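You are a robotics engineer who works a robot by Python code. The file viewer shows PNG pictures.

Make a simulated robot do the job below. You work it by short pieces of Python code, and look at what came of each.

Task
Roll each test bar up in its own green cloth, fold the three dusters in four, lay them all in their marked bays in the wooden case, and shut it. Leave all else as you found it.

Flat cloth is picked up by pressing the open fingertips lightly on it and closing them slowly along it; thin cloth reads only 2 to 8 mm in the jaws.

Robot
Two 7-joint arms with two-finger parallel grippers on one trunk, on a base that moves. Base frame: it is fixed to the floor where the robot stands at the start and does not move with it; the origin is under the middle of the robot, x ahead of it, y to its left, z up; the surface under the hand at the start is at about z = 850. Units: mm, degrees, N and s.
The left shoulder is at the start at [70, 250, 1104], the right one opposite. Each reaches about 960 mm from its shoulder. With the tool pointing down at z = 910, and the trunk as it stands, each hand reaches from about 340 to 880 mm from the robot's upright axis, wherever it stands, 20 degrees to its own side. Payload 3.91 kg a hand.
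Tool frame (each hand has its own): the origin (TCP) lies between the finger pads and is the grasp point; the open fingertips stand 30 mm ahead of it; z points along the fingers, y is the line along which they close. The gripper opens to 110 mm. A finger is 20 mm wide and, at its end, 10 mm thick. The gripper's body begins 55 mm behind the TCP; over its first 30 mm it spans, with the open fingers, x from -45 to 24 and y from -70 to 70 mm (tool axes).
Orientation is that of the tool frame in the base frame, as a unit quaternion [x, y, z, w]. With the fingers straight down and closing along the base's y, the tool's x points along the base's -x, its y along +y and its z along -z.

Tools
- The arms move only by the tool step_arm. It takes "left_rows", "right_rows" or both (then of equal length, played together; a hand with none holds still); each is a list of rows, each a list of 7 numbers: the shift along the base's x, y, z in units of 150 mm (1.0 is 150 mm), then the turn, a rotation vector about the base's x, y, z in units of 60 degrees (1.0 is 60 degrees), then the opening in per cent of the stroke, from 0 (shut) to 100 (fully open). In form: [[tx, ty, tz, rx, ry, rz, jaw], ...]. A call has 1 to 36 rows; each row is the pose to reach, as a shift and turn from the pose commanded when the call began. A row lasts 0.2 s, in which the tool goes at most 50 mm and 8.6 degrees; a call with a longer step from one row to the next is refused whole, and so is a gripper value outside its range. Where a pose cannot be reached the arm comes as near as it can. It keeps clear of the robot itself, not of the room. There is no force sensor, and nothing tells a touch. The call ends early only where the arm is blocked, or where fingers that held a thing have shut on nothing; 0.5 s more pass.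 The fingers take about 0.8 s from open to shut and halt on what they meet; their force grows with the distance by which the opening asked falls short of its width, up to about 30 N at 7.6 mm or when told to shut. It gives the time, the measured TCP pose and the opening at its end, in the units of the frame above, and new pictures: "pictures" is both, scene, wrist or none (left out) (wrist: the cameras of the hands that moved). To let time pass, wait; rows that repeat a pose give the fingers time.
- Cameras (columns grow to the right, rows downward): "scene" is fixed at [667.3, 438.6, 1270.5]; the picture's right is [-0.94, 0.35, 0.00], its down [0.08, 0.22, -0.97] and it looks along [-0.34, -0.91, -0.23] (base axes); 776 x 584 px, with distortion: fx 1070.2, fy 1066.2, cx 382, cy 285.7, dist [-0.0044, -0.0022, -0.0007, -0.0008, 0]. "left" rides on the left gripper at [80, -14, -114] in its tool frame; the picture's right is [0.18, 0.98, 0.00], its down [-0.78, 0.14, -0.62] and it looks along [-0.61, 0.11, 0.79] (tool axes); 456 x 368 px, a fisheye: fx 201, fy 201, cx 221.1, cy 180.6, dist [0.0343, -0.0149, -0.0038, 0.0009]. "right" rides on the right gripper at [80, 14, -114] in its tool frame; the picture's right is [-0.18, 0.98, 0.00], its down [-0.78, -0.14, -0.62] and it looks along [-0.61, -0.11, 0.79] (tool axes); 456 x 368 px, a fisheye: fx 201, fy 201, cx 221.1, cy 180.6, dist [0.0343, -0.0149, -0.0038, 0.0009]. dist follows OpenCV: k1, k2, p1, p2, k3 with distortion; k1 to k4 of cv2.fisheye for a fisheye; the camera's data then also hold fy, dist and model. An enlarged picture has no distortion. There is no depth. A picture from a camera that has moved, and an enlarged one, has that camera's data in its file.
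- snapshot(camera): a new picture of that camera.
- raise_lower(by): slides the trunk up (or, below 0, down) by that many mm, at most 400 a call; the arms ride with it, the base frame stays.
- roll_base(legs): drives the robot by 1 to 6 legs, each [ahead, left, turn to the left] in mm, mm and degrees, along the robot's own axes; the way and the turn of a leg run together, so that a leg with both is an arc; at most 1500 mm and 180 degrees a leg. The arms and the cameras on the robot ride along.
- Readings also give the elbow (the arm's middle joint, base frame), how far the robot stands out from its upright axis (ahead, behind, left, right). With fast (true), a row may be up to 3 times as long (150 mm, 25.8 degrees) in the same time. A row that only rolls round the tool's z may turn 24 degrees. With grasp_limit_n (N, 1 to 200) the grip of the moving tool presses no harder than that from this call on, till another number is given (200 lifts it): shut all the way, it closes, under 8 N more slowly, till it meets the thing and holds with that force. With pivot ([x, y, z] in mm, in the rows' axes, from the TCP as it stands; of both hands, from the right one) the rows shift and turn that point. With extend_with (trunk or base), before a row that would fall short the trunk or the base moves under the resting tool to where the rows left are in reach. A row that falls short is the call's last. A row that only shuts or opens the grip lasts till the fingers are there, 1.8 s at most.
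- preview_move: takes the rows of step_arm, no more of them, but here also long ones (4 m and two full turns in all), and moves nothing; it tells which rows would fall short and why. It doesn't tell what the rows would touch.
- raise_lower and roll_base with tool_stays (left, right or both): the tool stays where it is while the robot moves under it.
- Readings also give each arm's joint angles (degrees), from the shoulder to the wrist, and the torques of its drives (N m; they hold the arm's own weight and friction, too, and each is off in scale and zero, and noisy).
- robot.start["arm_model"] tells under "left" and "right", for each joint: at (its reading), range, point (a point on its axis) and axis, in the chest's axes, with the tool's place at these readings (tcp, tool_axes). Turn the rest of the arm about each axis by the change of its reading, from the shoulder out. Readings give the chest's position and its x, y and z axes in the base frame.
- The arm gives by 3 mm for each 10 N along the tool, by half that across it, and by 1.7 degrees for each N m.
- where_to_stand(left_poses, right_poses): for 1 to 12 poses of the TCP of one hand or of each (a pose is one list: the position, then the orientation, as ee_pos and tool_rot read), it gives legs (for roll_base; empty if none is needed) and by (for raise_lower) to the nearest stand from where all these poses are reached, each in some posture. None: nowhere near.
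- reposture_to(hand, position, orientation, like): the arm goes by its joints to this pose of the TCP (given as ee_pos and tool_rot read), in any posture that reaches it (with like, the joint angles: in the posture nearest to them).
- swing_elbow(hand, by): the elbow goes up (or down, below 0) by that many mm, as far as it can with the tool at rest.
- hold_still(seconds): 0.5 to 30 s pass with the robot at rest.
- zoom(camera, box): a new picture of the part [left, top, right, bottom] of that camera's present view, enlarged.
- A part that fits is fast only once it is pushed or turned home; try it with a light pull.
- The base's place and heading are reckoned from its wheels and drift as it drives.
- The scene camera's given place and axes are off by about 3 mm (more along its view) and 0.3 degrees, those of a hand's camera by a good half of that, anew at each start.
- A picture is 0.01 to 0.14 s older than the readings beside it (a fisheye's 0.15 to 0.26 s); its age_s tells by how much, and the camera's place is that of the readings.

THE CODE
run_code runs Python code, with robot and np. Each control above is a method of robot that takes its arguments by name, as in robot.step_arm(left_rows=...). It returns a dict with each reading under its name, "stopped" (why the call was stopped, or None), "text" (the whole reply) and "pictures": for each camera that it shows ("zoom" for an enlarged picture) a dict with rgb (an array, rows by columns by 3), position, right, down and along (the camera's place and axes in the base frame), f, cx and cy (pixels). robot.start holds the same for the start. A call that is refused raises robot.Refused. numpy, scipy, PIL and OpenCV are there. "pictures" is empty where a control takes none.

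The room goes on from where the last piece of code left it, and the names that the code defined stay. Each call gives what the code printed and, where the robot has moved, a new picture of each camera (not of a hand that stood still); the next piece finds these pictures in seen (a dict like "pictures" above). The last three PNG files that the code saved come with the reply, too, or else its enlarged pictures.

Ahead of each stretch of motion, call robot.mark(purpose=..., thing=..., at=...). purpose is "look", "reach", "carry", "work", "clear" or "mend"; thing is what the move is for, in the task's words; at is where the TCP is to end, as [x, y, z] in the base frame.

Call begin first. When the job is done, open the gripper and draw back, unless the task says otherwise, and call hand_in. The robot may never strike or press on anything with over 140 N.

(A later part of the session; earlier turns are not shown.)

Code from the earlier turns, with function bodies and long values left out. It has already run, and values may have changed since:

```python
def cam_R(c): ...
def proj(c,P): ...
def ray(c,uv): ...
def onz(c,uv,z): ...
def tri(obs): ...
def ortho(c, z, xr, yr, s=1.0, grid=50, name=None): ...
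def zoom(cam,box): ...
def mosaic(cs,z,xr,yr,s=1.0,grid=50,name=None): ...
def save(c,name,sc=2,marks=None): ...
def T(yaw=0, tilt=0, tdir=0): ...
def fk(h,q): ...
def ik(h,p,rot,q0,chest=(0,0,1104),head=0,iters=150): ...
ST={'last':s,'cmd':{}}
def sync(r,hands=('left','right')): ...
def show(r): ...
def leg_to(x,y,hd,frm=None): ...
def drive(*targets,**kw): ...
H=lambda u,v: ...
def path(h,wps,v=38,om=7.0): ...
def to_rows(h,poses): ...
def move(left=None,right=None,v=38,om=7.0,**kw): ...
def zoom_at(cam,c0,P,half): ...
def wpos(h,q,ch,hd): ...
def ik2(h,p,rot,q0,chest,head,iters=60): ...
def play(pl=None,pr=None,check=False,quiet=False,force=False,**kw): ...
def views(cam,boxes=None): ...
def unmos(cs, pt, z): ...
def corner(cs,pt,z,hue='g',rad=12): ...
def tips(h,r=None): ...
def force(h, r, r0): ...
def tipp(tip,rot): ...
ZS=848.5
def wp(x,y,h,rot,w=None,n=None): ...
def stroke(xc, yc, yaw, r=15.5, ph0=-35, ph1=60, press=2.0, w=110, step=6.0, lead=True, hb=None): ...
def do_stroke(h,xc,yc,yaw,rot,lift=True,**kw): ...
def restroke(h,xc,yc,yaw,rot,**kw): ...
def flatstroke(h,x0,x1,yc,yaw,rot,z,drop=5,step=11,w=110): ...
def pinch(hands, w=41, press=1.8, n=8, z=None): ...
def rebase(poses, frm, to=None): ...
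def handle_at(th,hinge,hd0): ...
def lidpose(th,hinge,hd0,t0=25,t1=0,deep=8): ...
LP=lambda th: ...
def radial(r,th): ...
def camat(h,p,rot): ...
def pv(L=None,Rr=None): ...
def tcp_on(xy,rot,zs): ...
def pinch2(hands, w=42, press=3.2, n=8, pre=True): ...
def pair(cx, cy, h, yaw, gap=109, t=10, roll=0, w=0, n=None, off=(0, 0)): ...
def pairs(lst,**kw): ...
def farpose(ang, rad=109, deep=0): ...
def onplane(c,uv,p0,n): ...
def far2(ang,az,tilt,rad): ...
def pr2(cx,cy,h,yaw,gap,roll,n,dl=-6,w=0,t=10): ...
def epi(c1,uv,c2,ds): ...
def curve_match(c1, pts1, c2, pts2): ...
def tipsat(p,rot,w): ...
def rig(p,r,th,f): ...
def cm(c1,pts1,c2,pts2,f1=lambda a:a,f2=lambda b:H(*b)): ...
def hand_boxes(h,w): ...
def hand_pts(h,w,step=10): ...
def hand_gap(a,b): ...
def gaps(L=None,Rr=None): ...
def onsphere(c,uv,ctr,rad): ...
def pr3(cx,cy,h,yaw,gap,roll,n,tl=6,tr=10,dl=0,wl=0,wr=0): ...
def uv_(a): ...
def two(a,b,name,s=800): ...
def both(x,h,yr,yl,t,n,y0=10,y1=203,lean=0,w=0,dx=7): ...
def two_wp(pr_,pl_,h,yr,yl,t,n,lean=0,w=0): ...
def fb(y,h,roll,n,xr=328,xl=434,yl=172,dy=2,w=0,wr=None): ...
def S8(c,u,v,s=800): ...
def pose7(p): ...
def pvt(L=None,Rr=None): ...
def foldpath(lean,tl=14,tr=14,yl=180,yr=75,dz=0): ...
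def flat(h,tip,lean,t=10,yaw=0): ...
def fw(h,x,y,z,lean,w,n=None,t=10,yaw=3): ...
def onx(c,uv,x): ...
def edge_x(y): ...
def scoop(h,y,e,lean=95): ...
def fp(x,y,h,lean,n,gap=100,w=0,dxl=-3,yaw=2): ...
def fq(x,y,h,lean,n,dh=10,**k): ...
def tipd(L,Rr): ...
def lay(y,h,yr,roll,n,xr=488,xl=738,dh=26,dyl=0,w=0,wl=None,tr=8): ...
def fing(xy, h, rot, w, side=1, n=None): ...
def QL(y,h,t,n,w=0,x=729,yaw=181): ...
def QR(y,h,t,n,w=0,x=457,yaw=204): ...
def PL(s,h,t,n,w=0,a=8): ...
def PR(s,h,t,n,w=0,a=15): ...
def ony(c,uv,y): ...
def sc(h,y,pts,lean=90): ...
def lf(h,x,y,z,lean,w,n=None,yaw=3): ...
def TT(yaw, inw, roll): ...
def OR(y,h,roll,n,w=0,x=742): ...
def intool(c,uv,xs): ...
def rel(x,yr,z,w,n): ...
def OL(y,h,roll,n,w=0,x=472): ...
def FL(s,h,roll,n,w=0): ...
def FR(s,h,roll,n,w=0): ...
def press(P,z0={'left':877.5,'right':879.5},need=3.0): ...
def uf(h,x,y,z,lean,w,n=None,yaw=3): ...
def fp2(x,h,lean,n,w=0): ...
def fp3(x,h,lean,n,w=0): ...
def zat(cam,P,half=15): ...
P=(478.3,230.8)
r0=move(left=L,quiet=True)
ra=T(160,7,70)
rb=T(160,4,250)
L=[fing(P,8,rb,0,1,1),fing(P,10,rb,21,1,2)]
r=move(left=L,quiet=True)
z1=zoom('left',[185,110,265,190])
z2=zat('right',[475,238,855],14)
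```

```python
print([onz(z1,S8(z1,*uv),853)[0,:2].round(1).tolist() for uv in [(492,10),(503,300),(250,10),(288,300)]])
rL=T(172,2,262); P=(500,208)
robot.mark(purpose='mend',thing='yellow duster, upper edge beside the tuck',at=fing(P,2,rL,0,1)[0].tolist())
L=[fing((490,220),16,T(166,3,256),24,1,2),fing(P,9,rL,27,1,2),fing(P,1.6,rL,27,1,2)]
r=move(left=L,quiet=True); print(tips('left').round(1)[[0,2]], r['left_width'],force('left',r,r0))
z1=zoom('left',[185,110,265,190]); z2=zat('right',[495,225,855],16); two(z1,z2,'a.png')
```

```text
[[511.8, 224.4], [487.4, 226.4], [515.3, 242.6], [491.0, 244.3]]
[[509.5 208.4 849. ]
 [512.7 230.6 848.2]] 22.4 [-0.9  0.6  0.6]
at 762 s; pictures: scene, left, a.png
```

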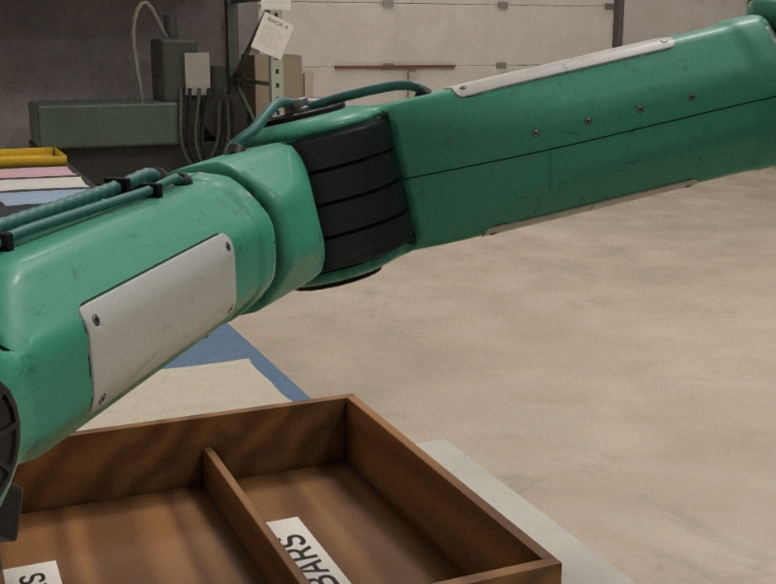

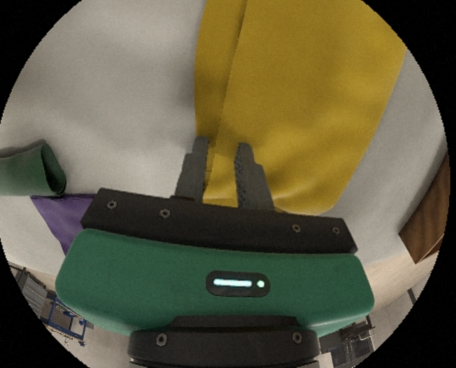

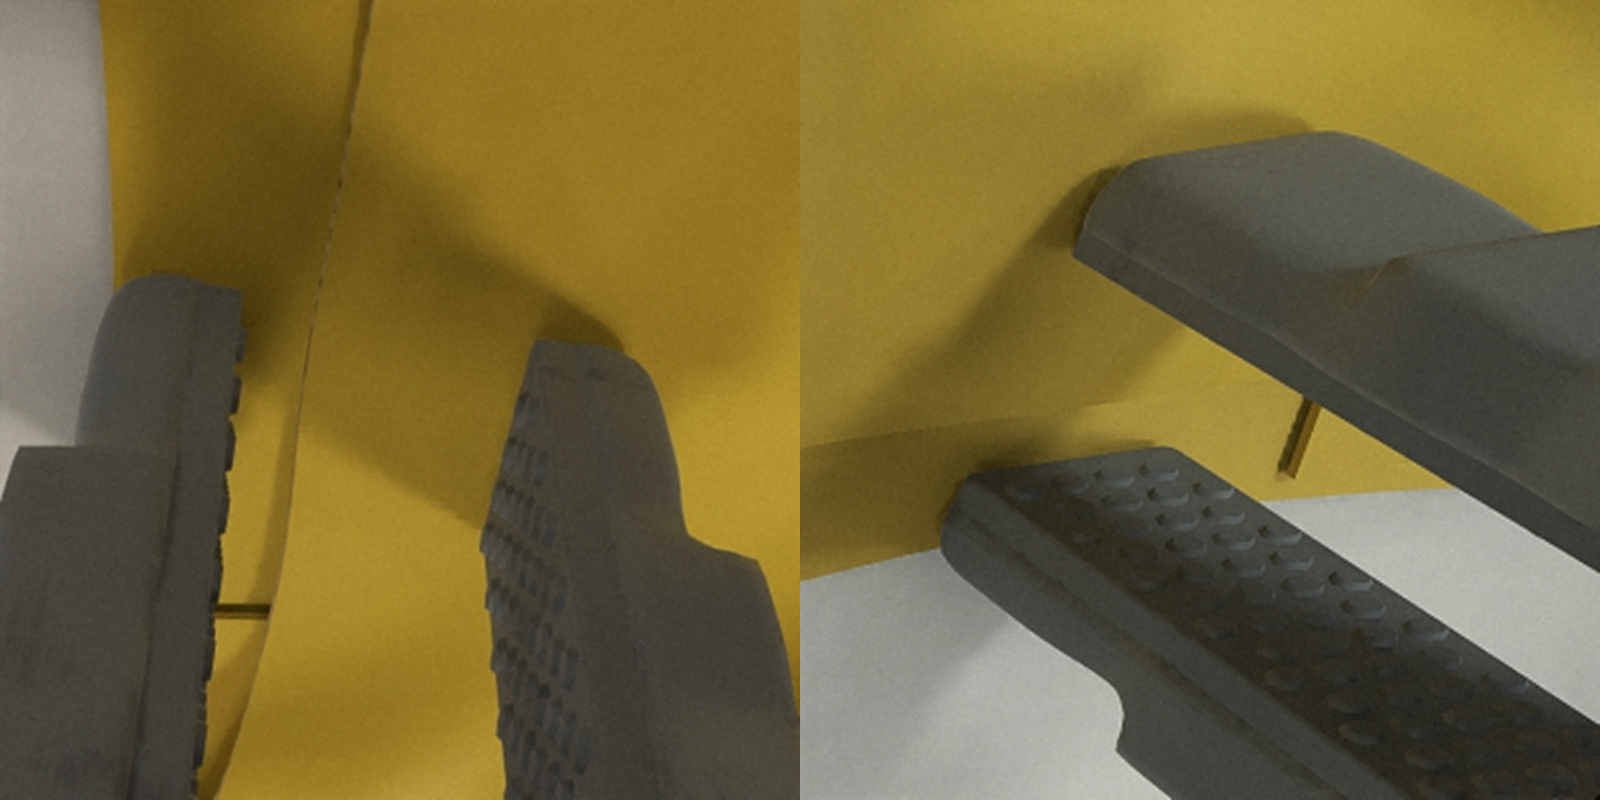

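```python
r0=r
for hh in (0.2,-1.0,-2.2):
    r=move(left=[fing(P,hh,rL,27,1,1)],quiet=True); F=force('left',r,r0); e=r['left_ee_pos'][2]-ST['cmd']['left'][0][2]
    print(hh,r['left_ee_pos'],round(e,1),F, r0['left_ee_pos'])
    if F[2]>3.5: break
r=move(left=[fing(P,hh,rL,21,1,1),fing(P,hh,rL,12,1,2)],quiet=True); print(r['left_width'],force('left',r,r0))
z1=zoom('left',[185,110,265,190]); z2=zat('right',[495,225,855],16); two(z1,z2,'a.png')
```

```text
0.2 [502.0, 222.0, 878.3] 0.1 [-0.2 -0.9  2.5] [501.4, 222.0, 878.6]
-1.0 [502.2, 221.9, 878.2] 1.2 [-1.3  0.3  5.6] [501.4, 222.0, 878.6]
10.4 [0.1 0.4 3.6]
at 764 s; pictures: scene, left, a.png
```

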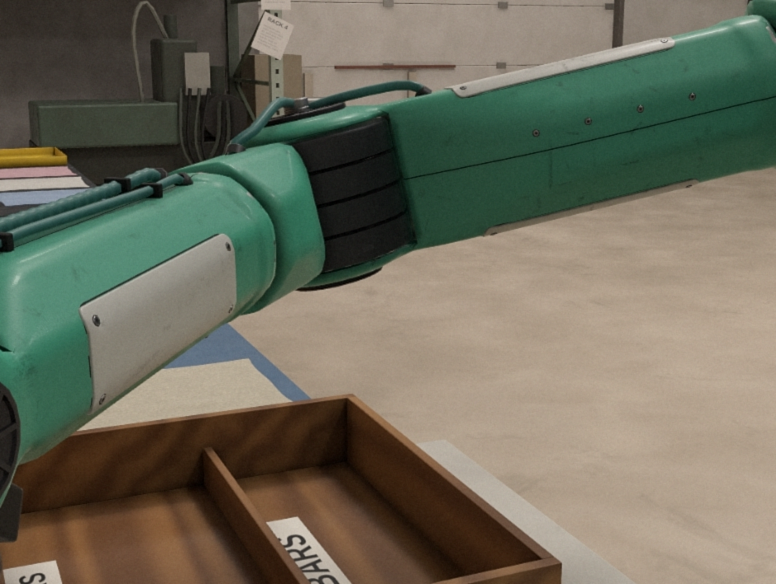

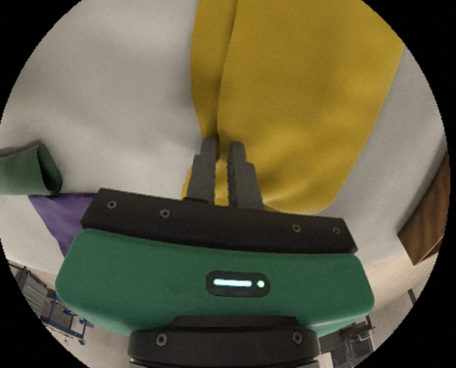

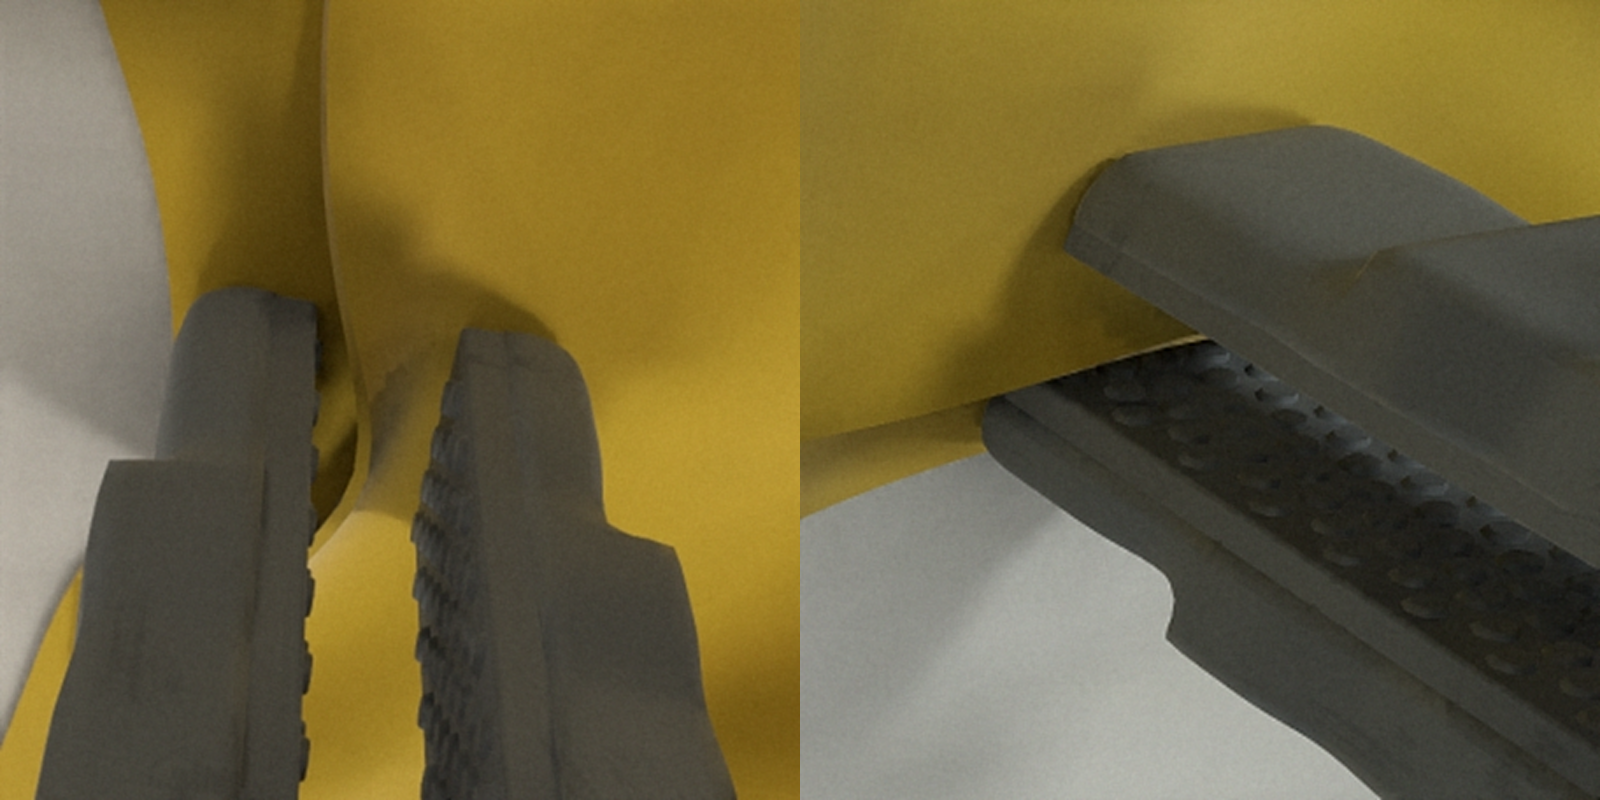

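```python
r=move(left=[fing(P,-1,rL,25,1,3),fing(P,1.8,T(172,2,82),25,1,1)],quiet=True); print(r['left_width'],force('left',r,r0))
z1=zoom('left',[185,110,265,190]); z2=zat('right',[495,225,855],16); two(z1,z2,'a.png')
```

```text
23.0 [-0.7 -0.7 -1. ]
at 765 s; pictures: scene, left, a.png
```

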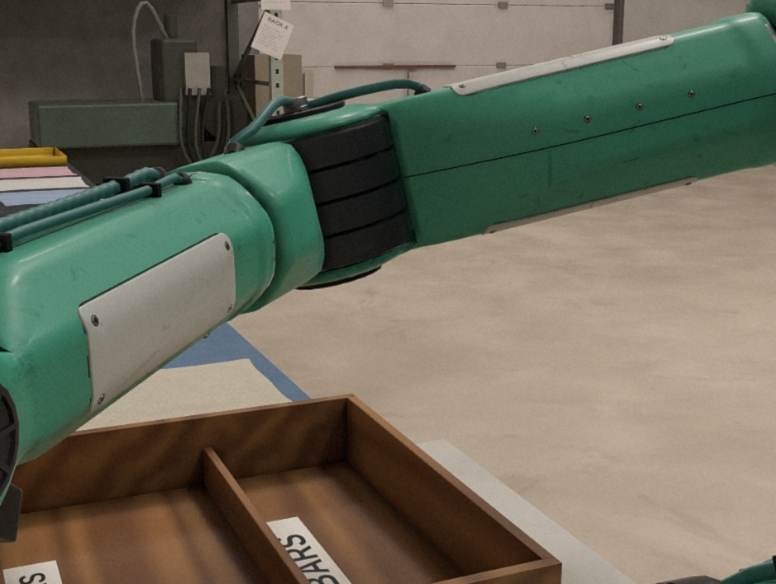

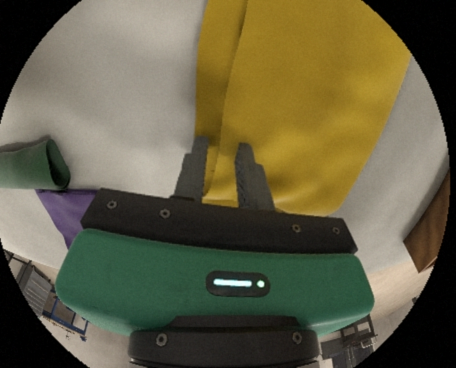

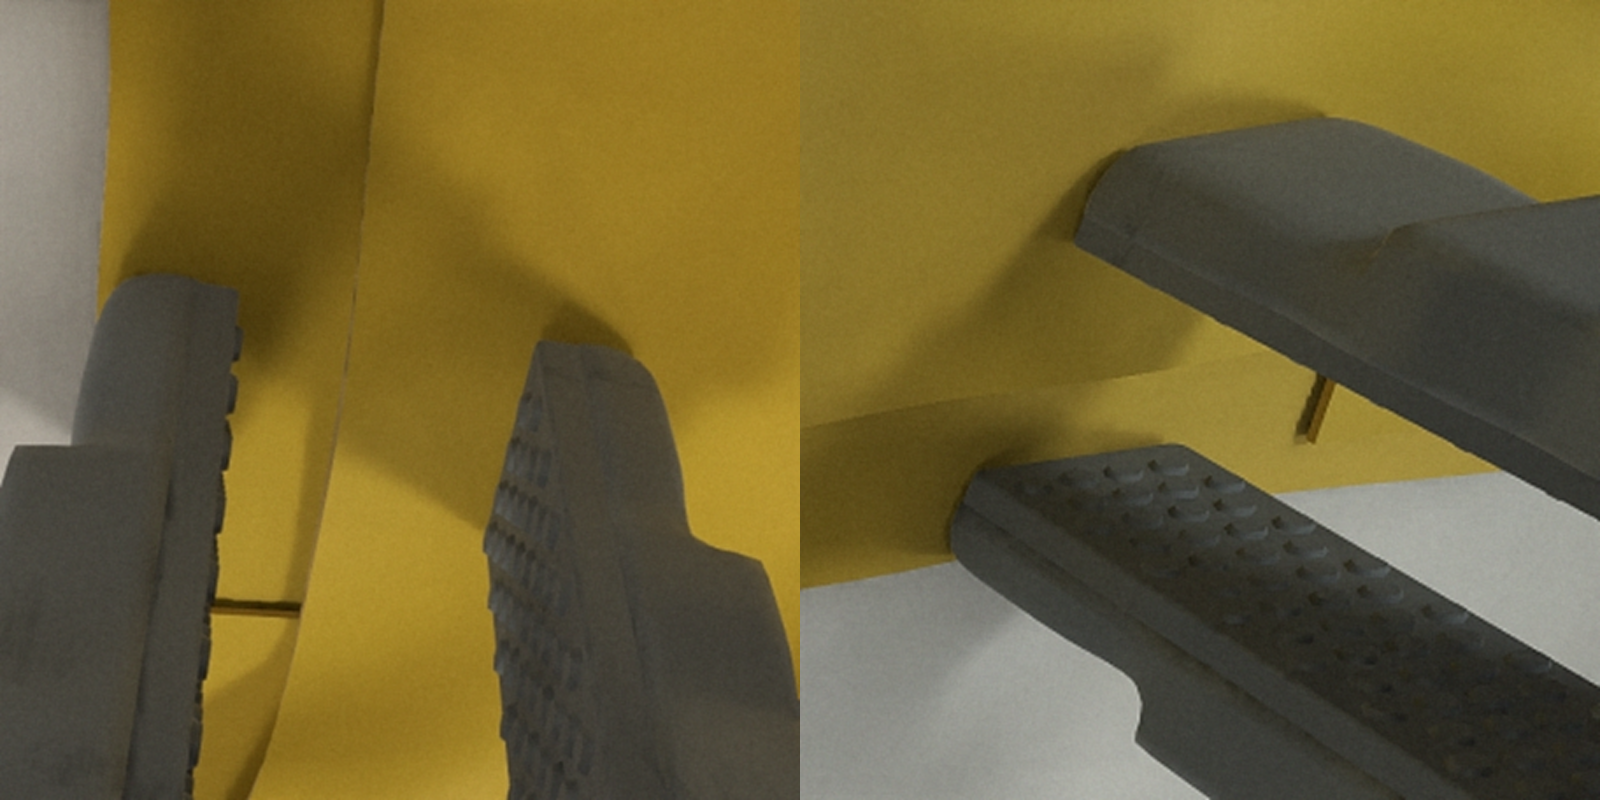

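```python
rc=T(172,1,82)
r=move(left=[fing(P,-0.3,rc,25,1,1),fing(P,-0.3,rc,13,1,3)],quiet=True); print(r['left_width'],force('left',r,r0))
z1=zoom('left',[185,110,265,190]); z2=zat('right',[495,225,855],16); two(z1,z2,'a.png')
```

```text
11.2 [0.4 0.6 3.7]
at 766 s; pictures: scene, left, a.png
```

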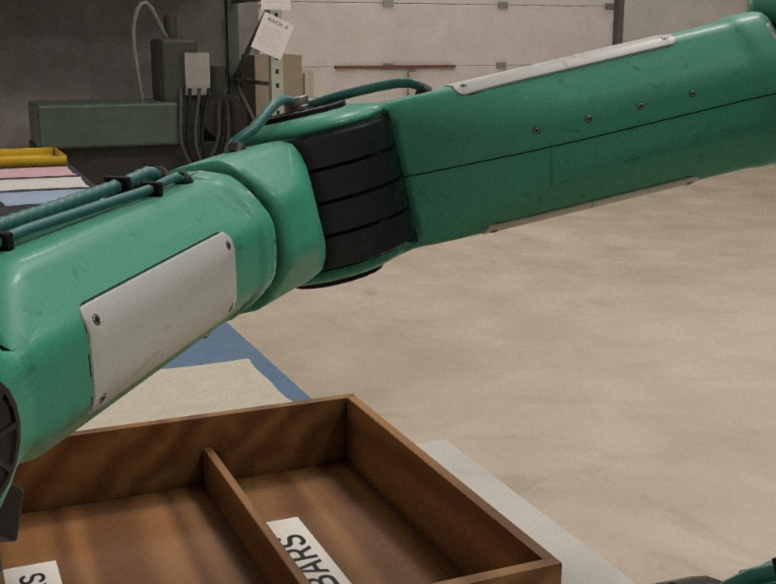

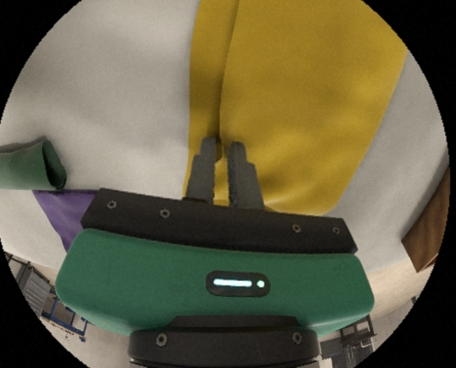

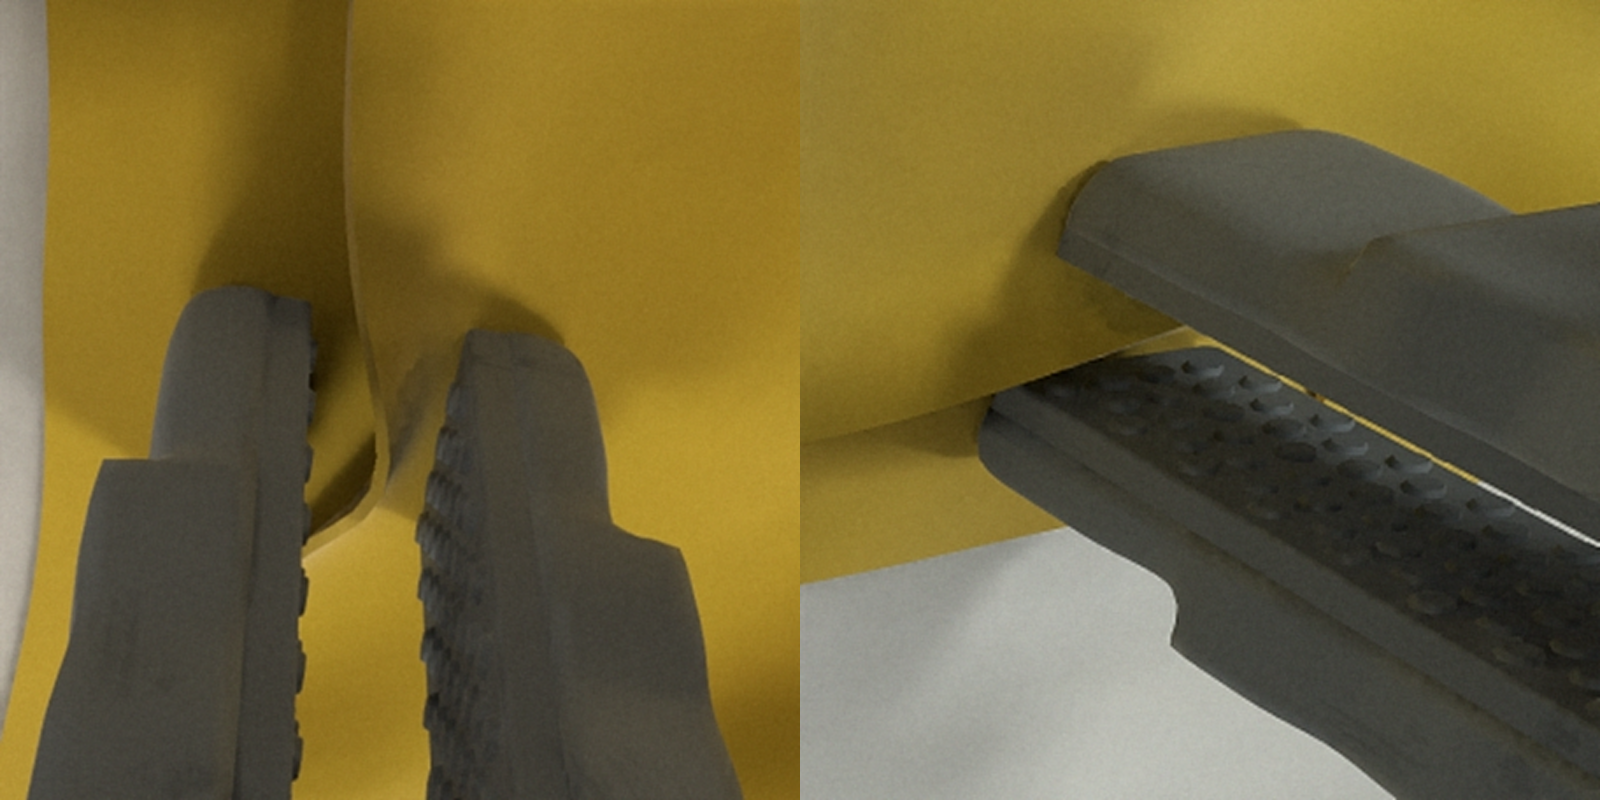

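```python
r=move(left=[fing(P,0.3,rc,0,1,3)],quiet=True); print(r['left_width'])
if 1.0<r['left_width']<2.4:
    L=[wp(498,206,25,T(172,8,262),0,3),wp(494,192,65,T(172,14,262),0,4)]
    print(pvt(L),min(gaps(L))); r=move(left=L)
z1=zoom('left',[150,80,310,240]); z2=zat('right',[470,200,890],45); two(z1,z2,'a.png')
```

```text
2.1
OK 55
t 769.0 stopped None base [27.1, 168.6, 1.8] chest z 1263.5
  left [495.6, 199.2, 941.7] err [ 0.6  0.  -0.9] rot err 0.2 w 2.1 q [92, 25, -113, 112, 86, -55, -104] elb [452, 586, 1266]
  right [712.4, 126.7, 962.6] err [0.4 0.7 0.1] rot err 0.2 w 34.8 q [76, 18, -84, 72, 77, -88, -26] elb [486, -170, 1175]
at 769 s; pictures: scene, left, a.png
```

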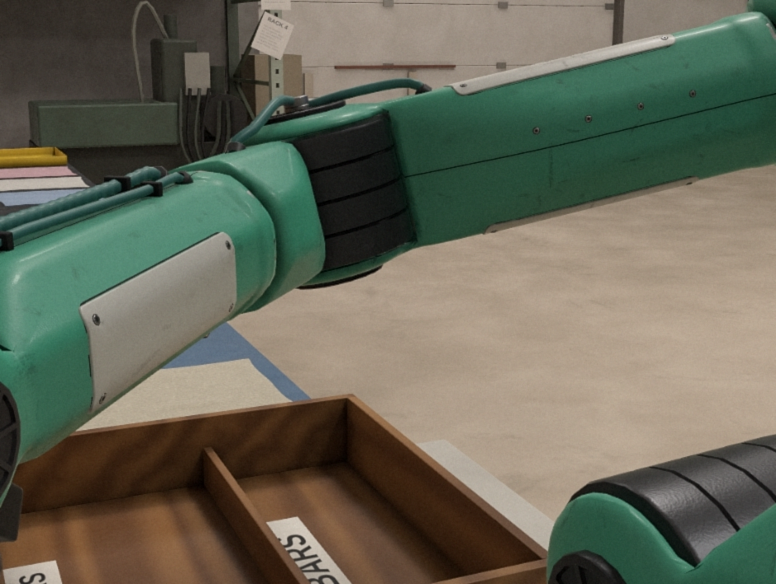

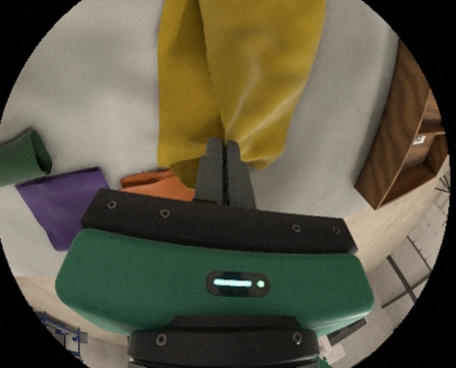

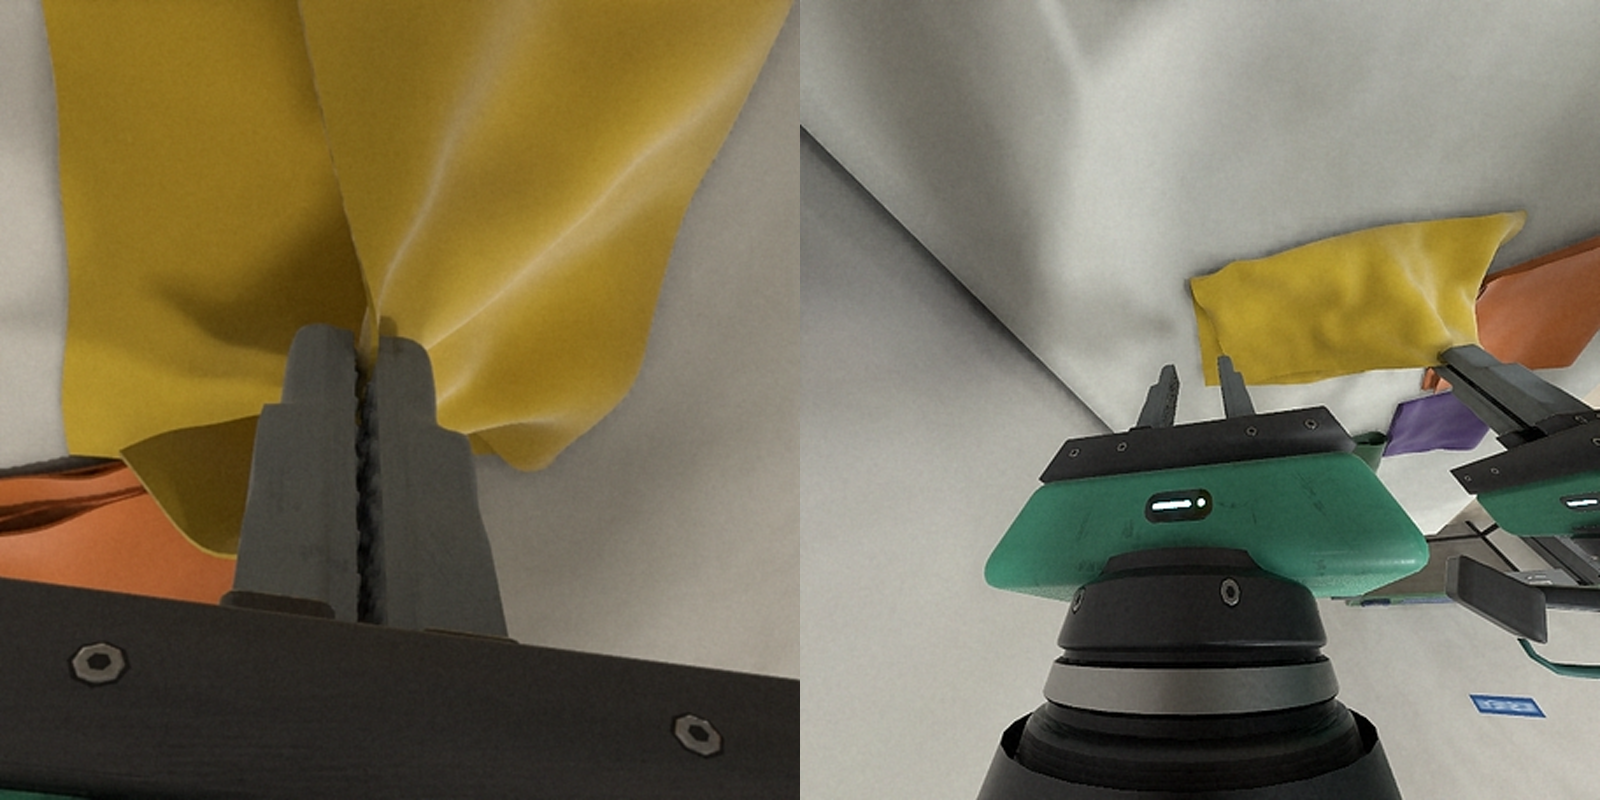

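```python
z1=zoom('left',[150,140,240,215]); z2=zoom('right',[335,70,425,190]); save(z1,'a.png',2); save(z2,'b.png',2)
for uv in [(120,450),(215,556),(260,405)]:
    pass
m1=mosaic(views('left',[[150,0,330,200],[150,120,300,215]]),ZS+3,(390,760),(10,290),2.5,50,'c.png')
```

```text
at 769 s; pictures: a.png, b.png, c.png
```

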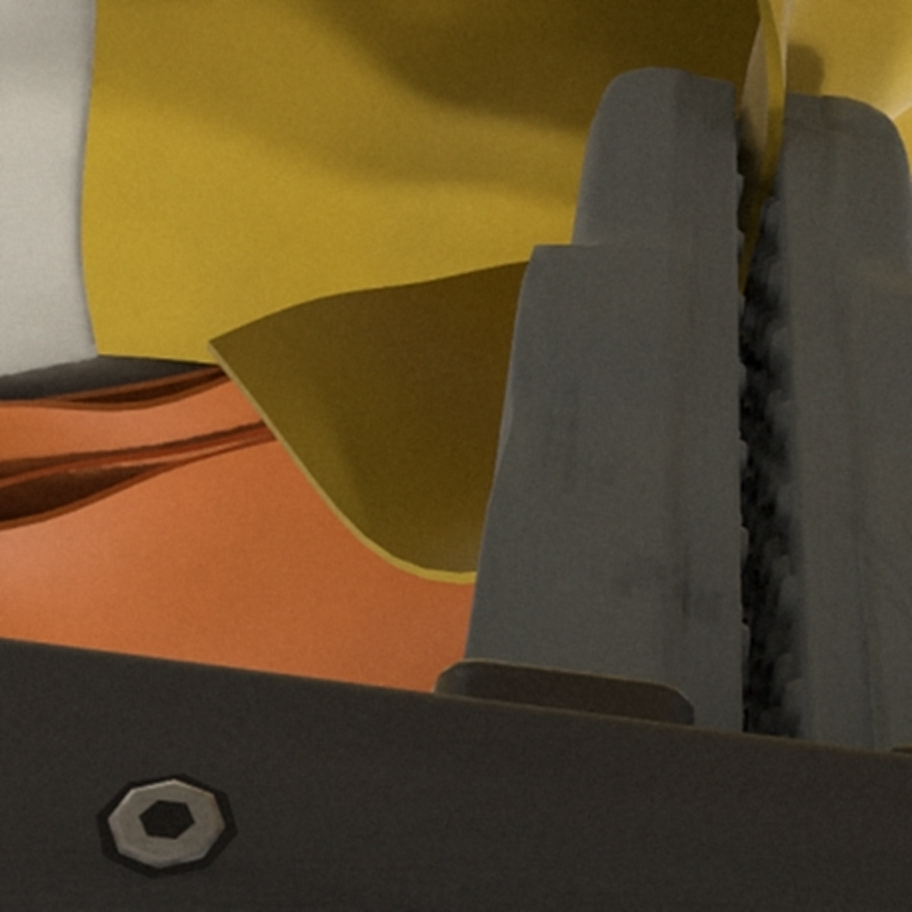

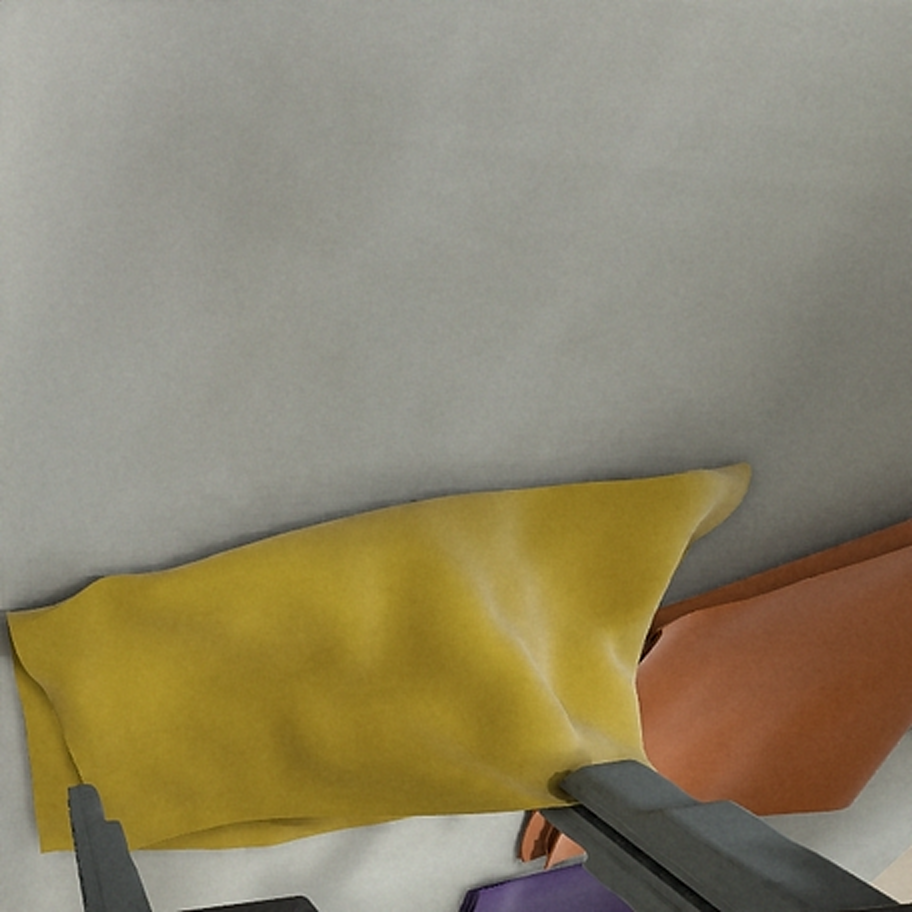

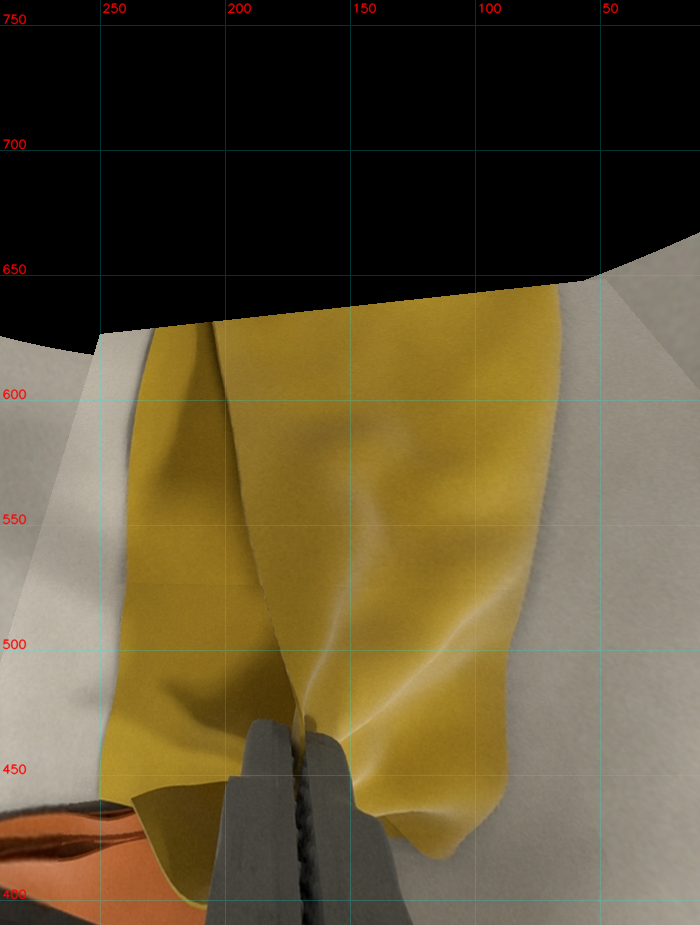

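```python
L=[wp(498,176,45,T(174,0,0),0,3),wp(502,168,18,T(176,14,90),0,4)]
print(pvt(L),min(gaps(L))); r=move(left=L)
z1=zoom('left',[130,80,330,240]); z2=zoom('right',[335,70,425,142]); two(z1,z2,'a.png')
```

```text
OK 32
t 771.0 stopped None base [27.1, 168.6, 1.8] chest z 1264.9
  left [502.2, 160.2, 894.6] err [ 0.2 -0.5 -1. ] rot err 0.1 w 2.1 q [91, 3, -120, 97, 88, -74, -92] elb [488, 436, 1265]
  right [712.5, 125.9, 962.6] err [ 0.5 -0.1  0.1] rot err 0.1 w 34.8 q [76, 18, -84, 72, 77, -88, -26] elb [486, -170, 1176]
at 771 s; pictures: scene, left, a.png
```

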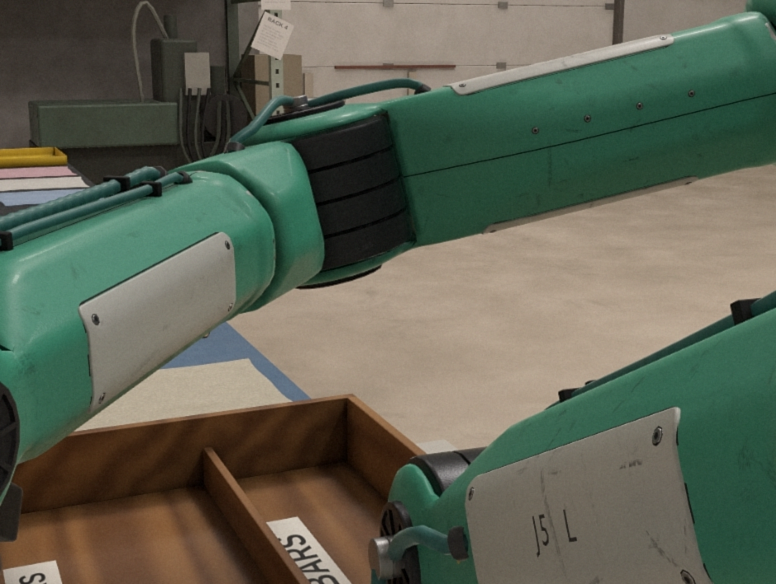

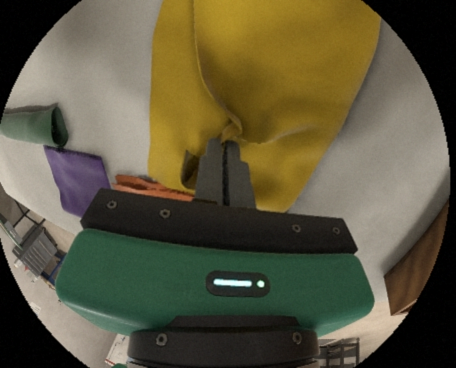

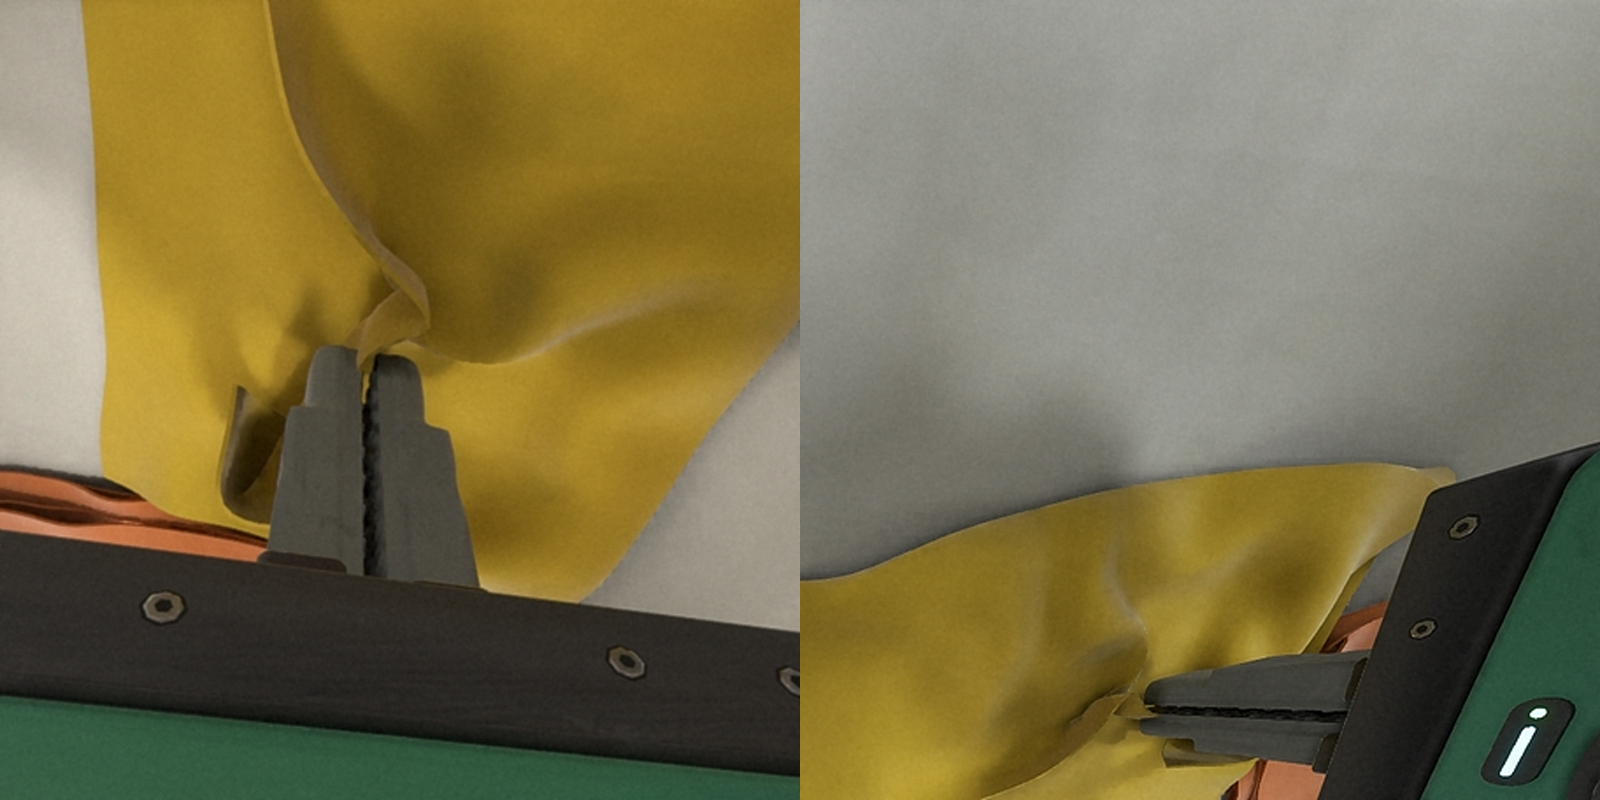

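```python
L=[wp(502,166,18,T(176,14,90),12,2),wp(500,162,45,T(176,10,90),14,2),wp(470,190,75,T(180,0,0),30,4)]
print(pvt(L),min(gaps(L))); r=move(left=L)
z1=zoom('left',[150,60,310,200]); z2=zat('right',[475,190,870],30); two(z1,z2,'a.png')
```

```text
OK 32
t 773.3 stopped None base [27.1, 168.6, 1.8] chest z 1262.9
  left [470.1, 190.1, 952.7] err [ 0.1  0.1 -0.8] rot err 0.4 w 30.0 q [96, 16, -115, 113, 86, -66, -86] elb [472, 529, 1294]
  right [712.4, 126.2, 962.3] err [ 0.4  0.2 -0.2] rot err 0.2 w 34.8 q [76, 18, -84, 72, 77, -88, -26] elb [486, -170, 1174]
at 773 s; pictures: scene, left, a.png
```

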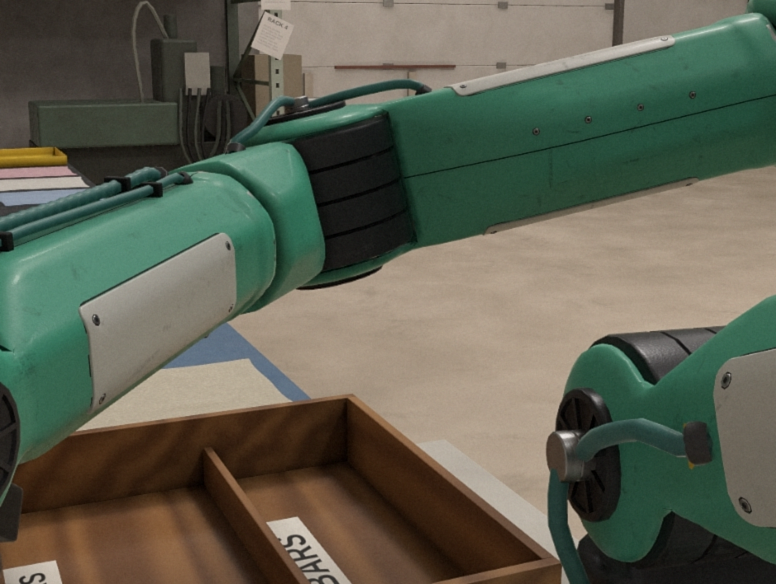

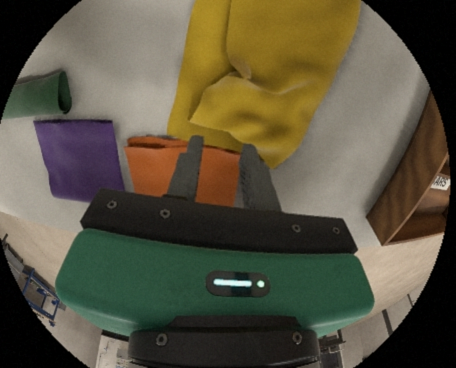

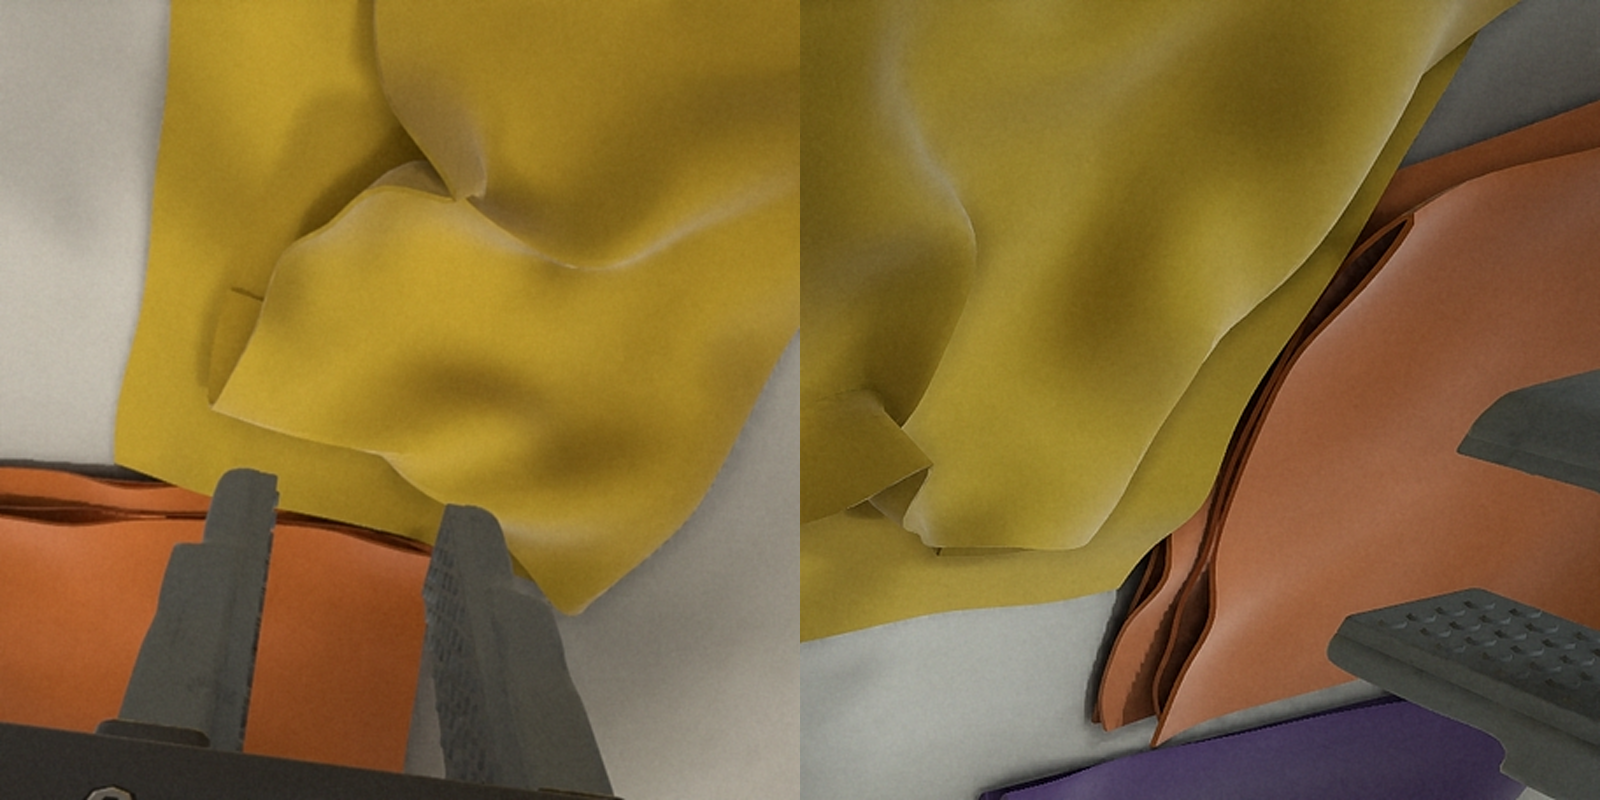

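```python
for n,a,b in [('pucker',(457,201),(132,467)),('corner',(232,290),(140,555)),('bend',(212,407),(283,546)),('e1',(385,184),(105,520)),('botc',(116,464),(318,588))]:
    print(n,tri([(z1,S8(z1,*a)),(z2,S8(z2,*b))]))
m1=mosaic(views('left',[[150,0,330,200],[150,60,310,200]]),ZS+6,(400,640),(60,280),3.5,20,'b.png'); m2=mosaic(views('right',[[200,40,420,190],[330,60,420,170]]),ZS+6,(400,760),(40,280),2.5,50,'c.png')
```

```text
pucker (array([520.6, 176.3, 880. ]), array([2.6, 2.6]))
corner (array([488.7, 221.1, 852.8]), array([2.6, 2.6]))
bend (array([462.2, 223.2, 860.6]), array([2.3, 2.3]))
e1 (array([520.4, 190.5, 876.7]), array([2.8, 2.8]))
botc (array([436.4, 249.6, 849.2]), array([2.2, 2.2]))
at 773 s; pictures: b.png, c.png
```

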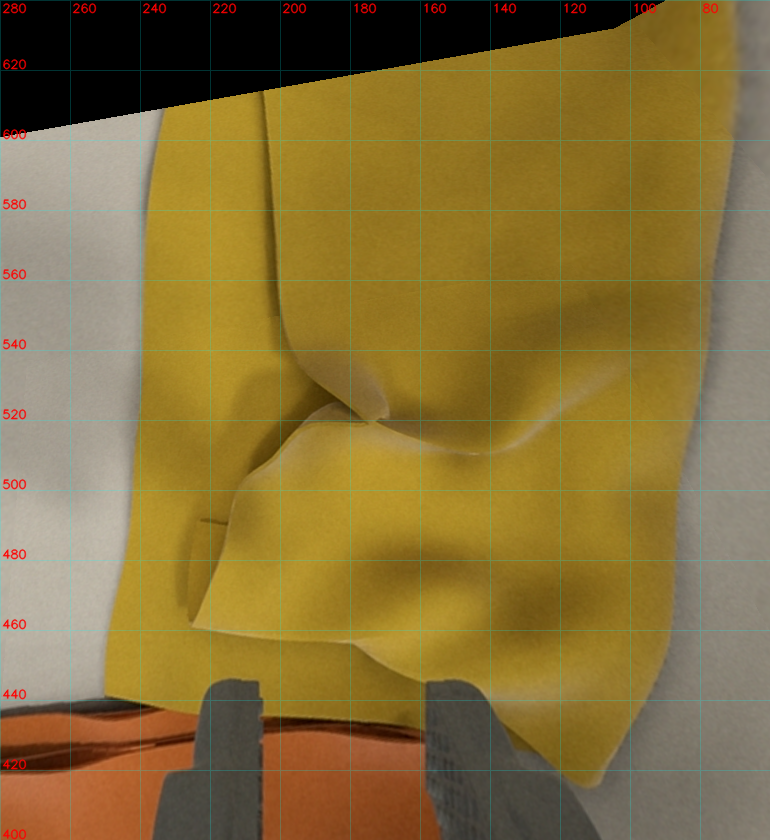

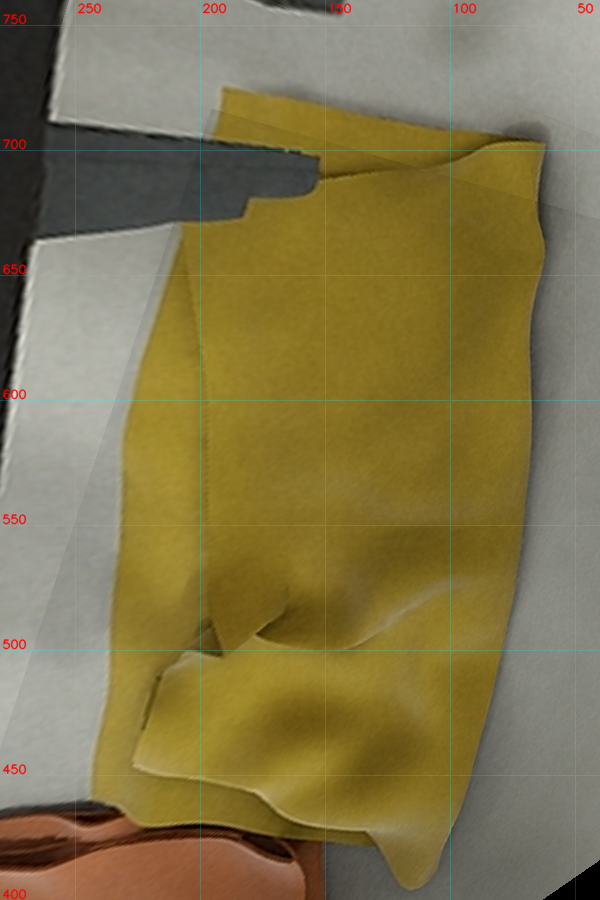

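```python
rL=T(180,0,0); PL=(473,204); rR=T(180,2,270)
L=[fing(PL,40,rL,32,1,8),fing(PL,40,rL,32,1,5)]
Rr=[wp(700,170,80,T(130,0,0),32,6),fing((685,190),36,rR,32,1,7)]
print(pvt(L,Rr),min(gaps(L,Rr)))
robot.mark(purpose='mend',thing='yellow duster, upper corners (open the fold)',at=L[-1][0].tolist())
if pvt(L,Rr)=='OK' and min(gaps(L,Rr))>20: r=move(left=L,right=Rr)
z1=zoom('left',[170,80,290,185]); z2=zoom('right',[160,80,280,185]); two(z1,z2,'a.png')
mosaic([z2],ZS+4,(640,740),(160,250),8,10,'b.png');
```

```text
OK 61
t 776.7 stopped None base [27.1, 168.6, 1.8] chest z 1264.3
  left [473.1, 220.2, 917.4] err [ 0.1  0.2 -1.1] rot err 0.4 w 30.0 q [93, 20, -118, 113, 81, -64, -87] elb [466, 551, 1275]
  right [684.9, 207.4, 913.2] err [-0.1  0.4 -0.7] rot err 0.1 w 28.7 q [76, 8, -92, 67, 78, -83, -118] elb [494, -101, 1167]
at 777 s; pictures: scene, right, left, a.png, b.png
```

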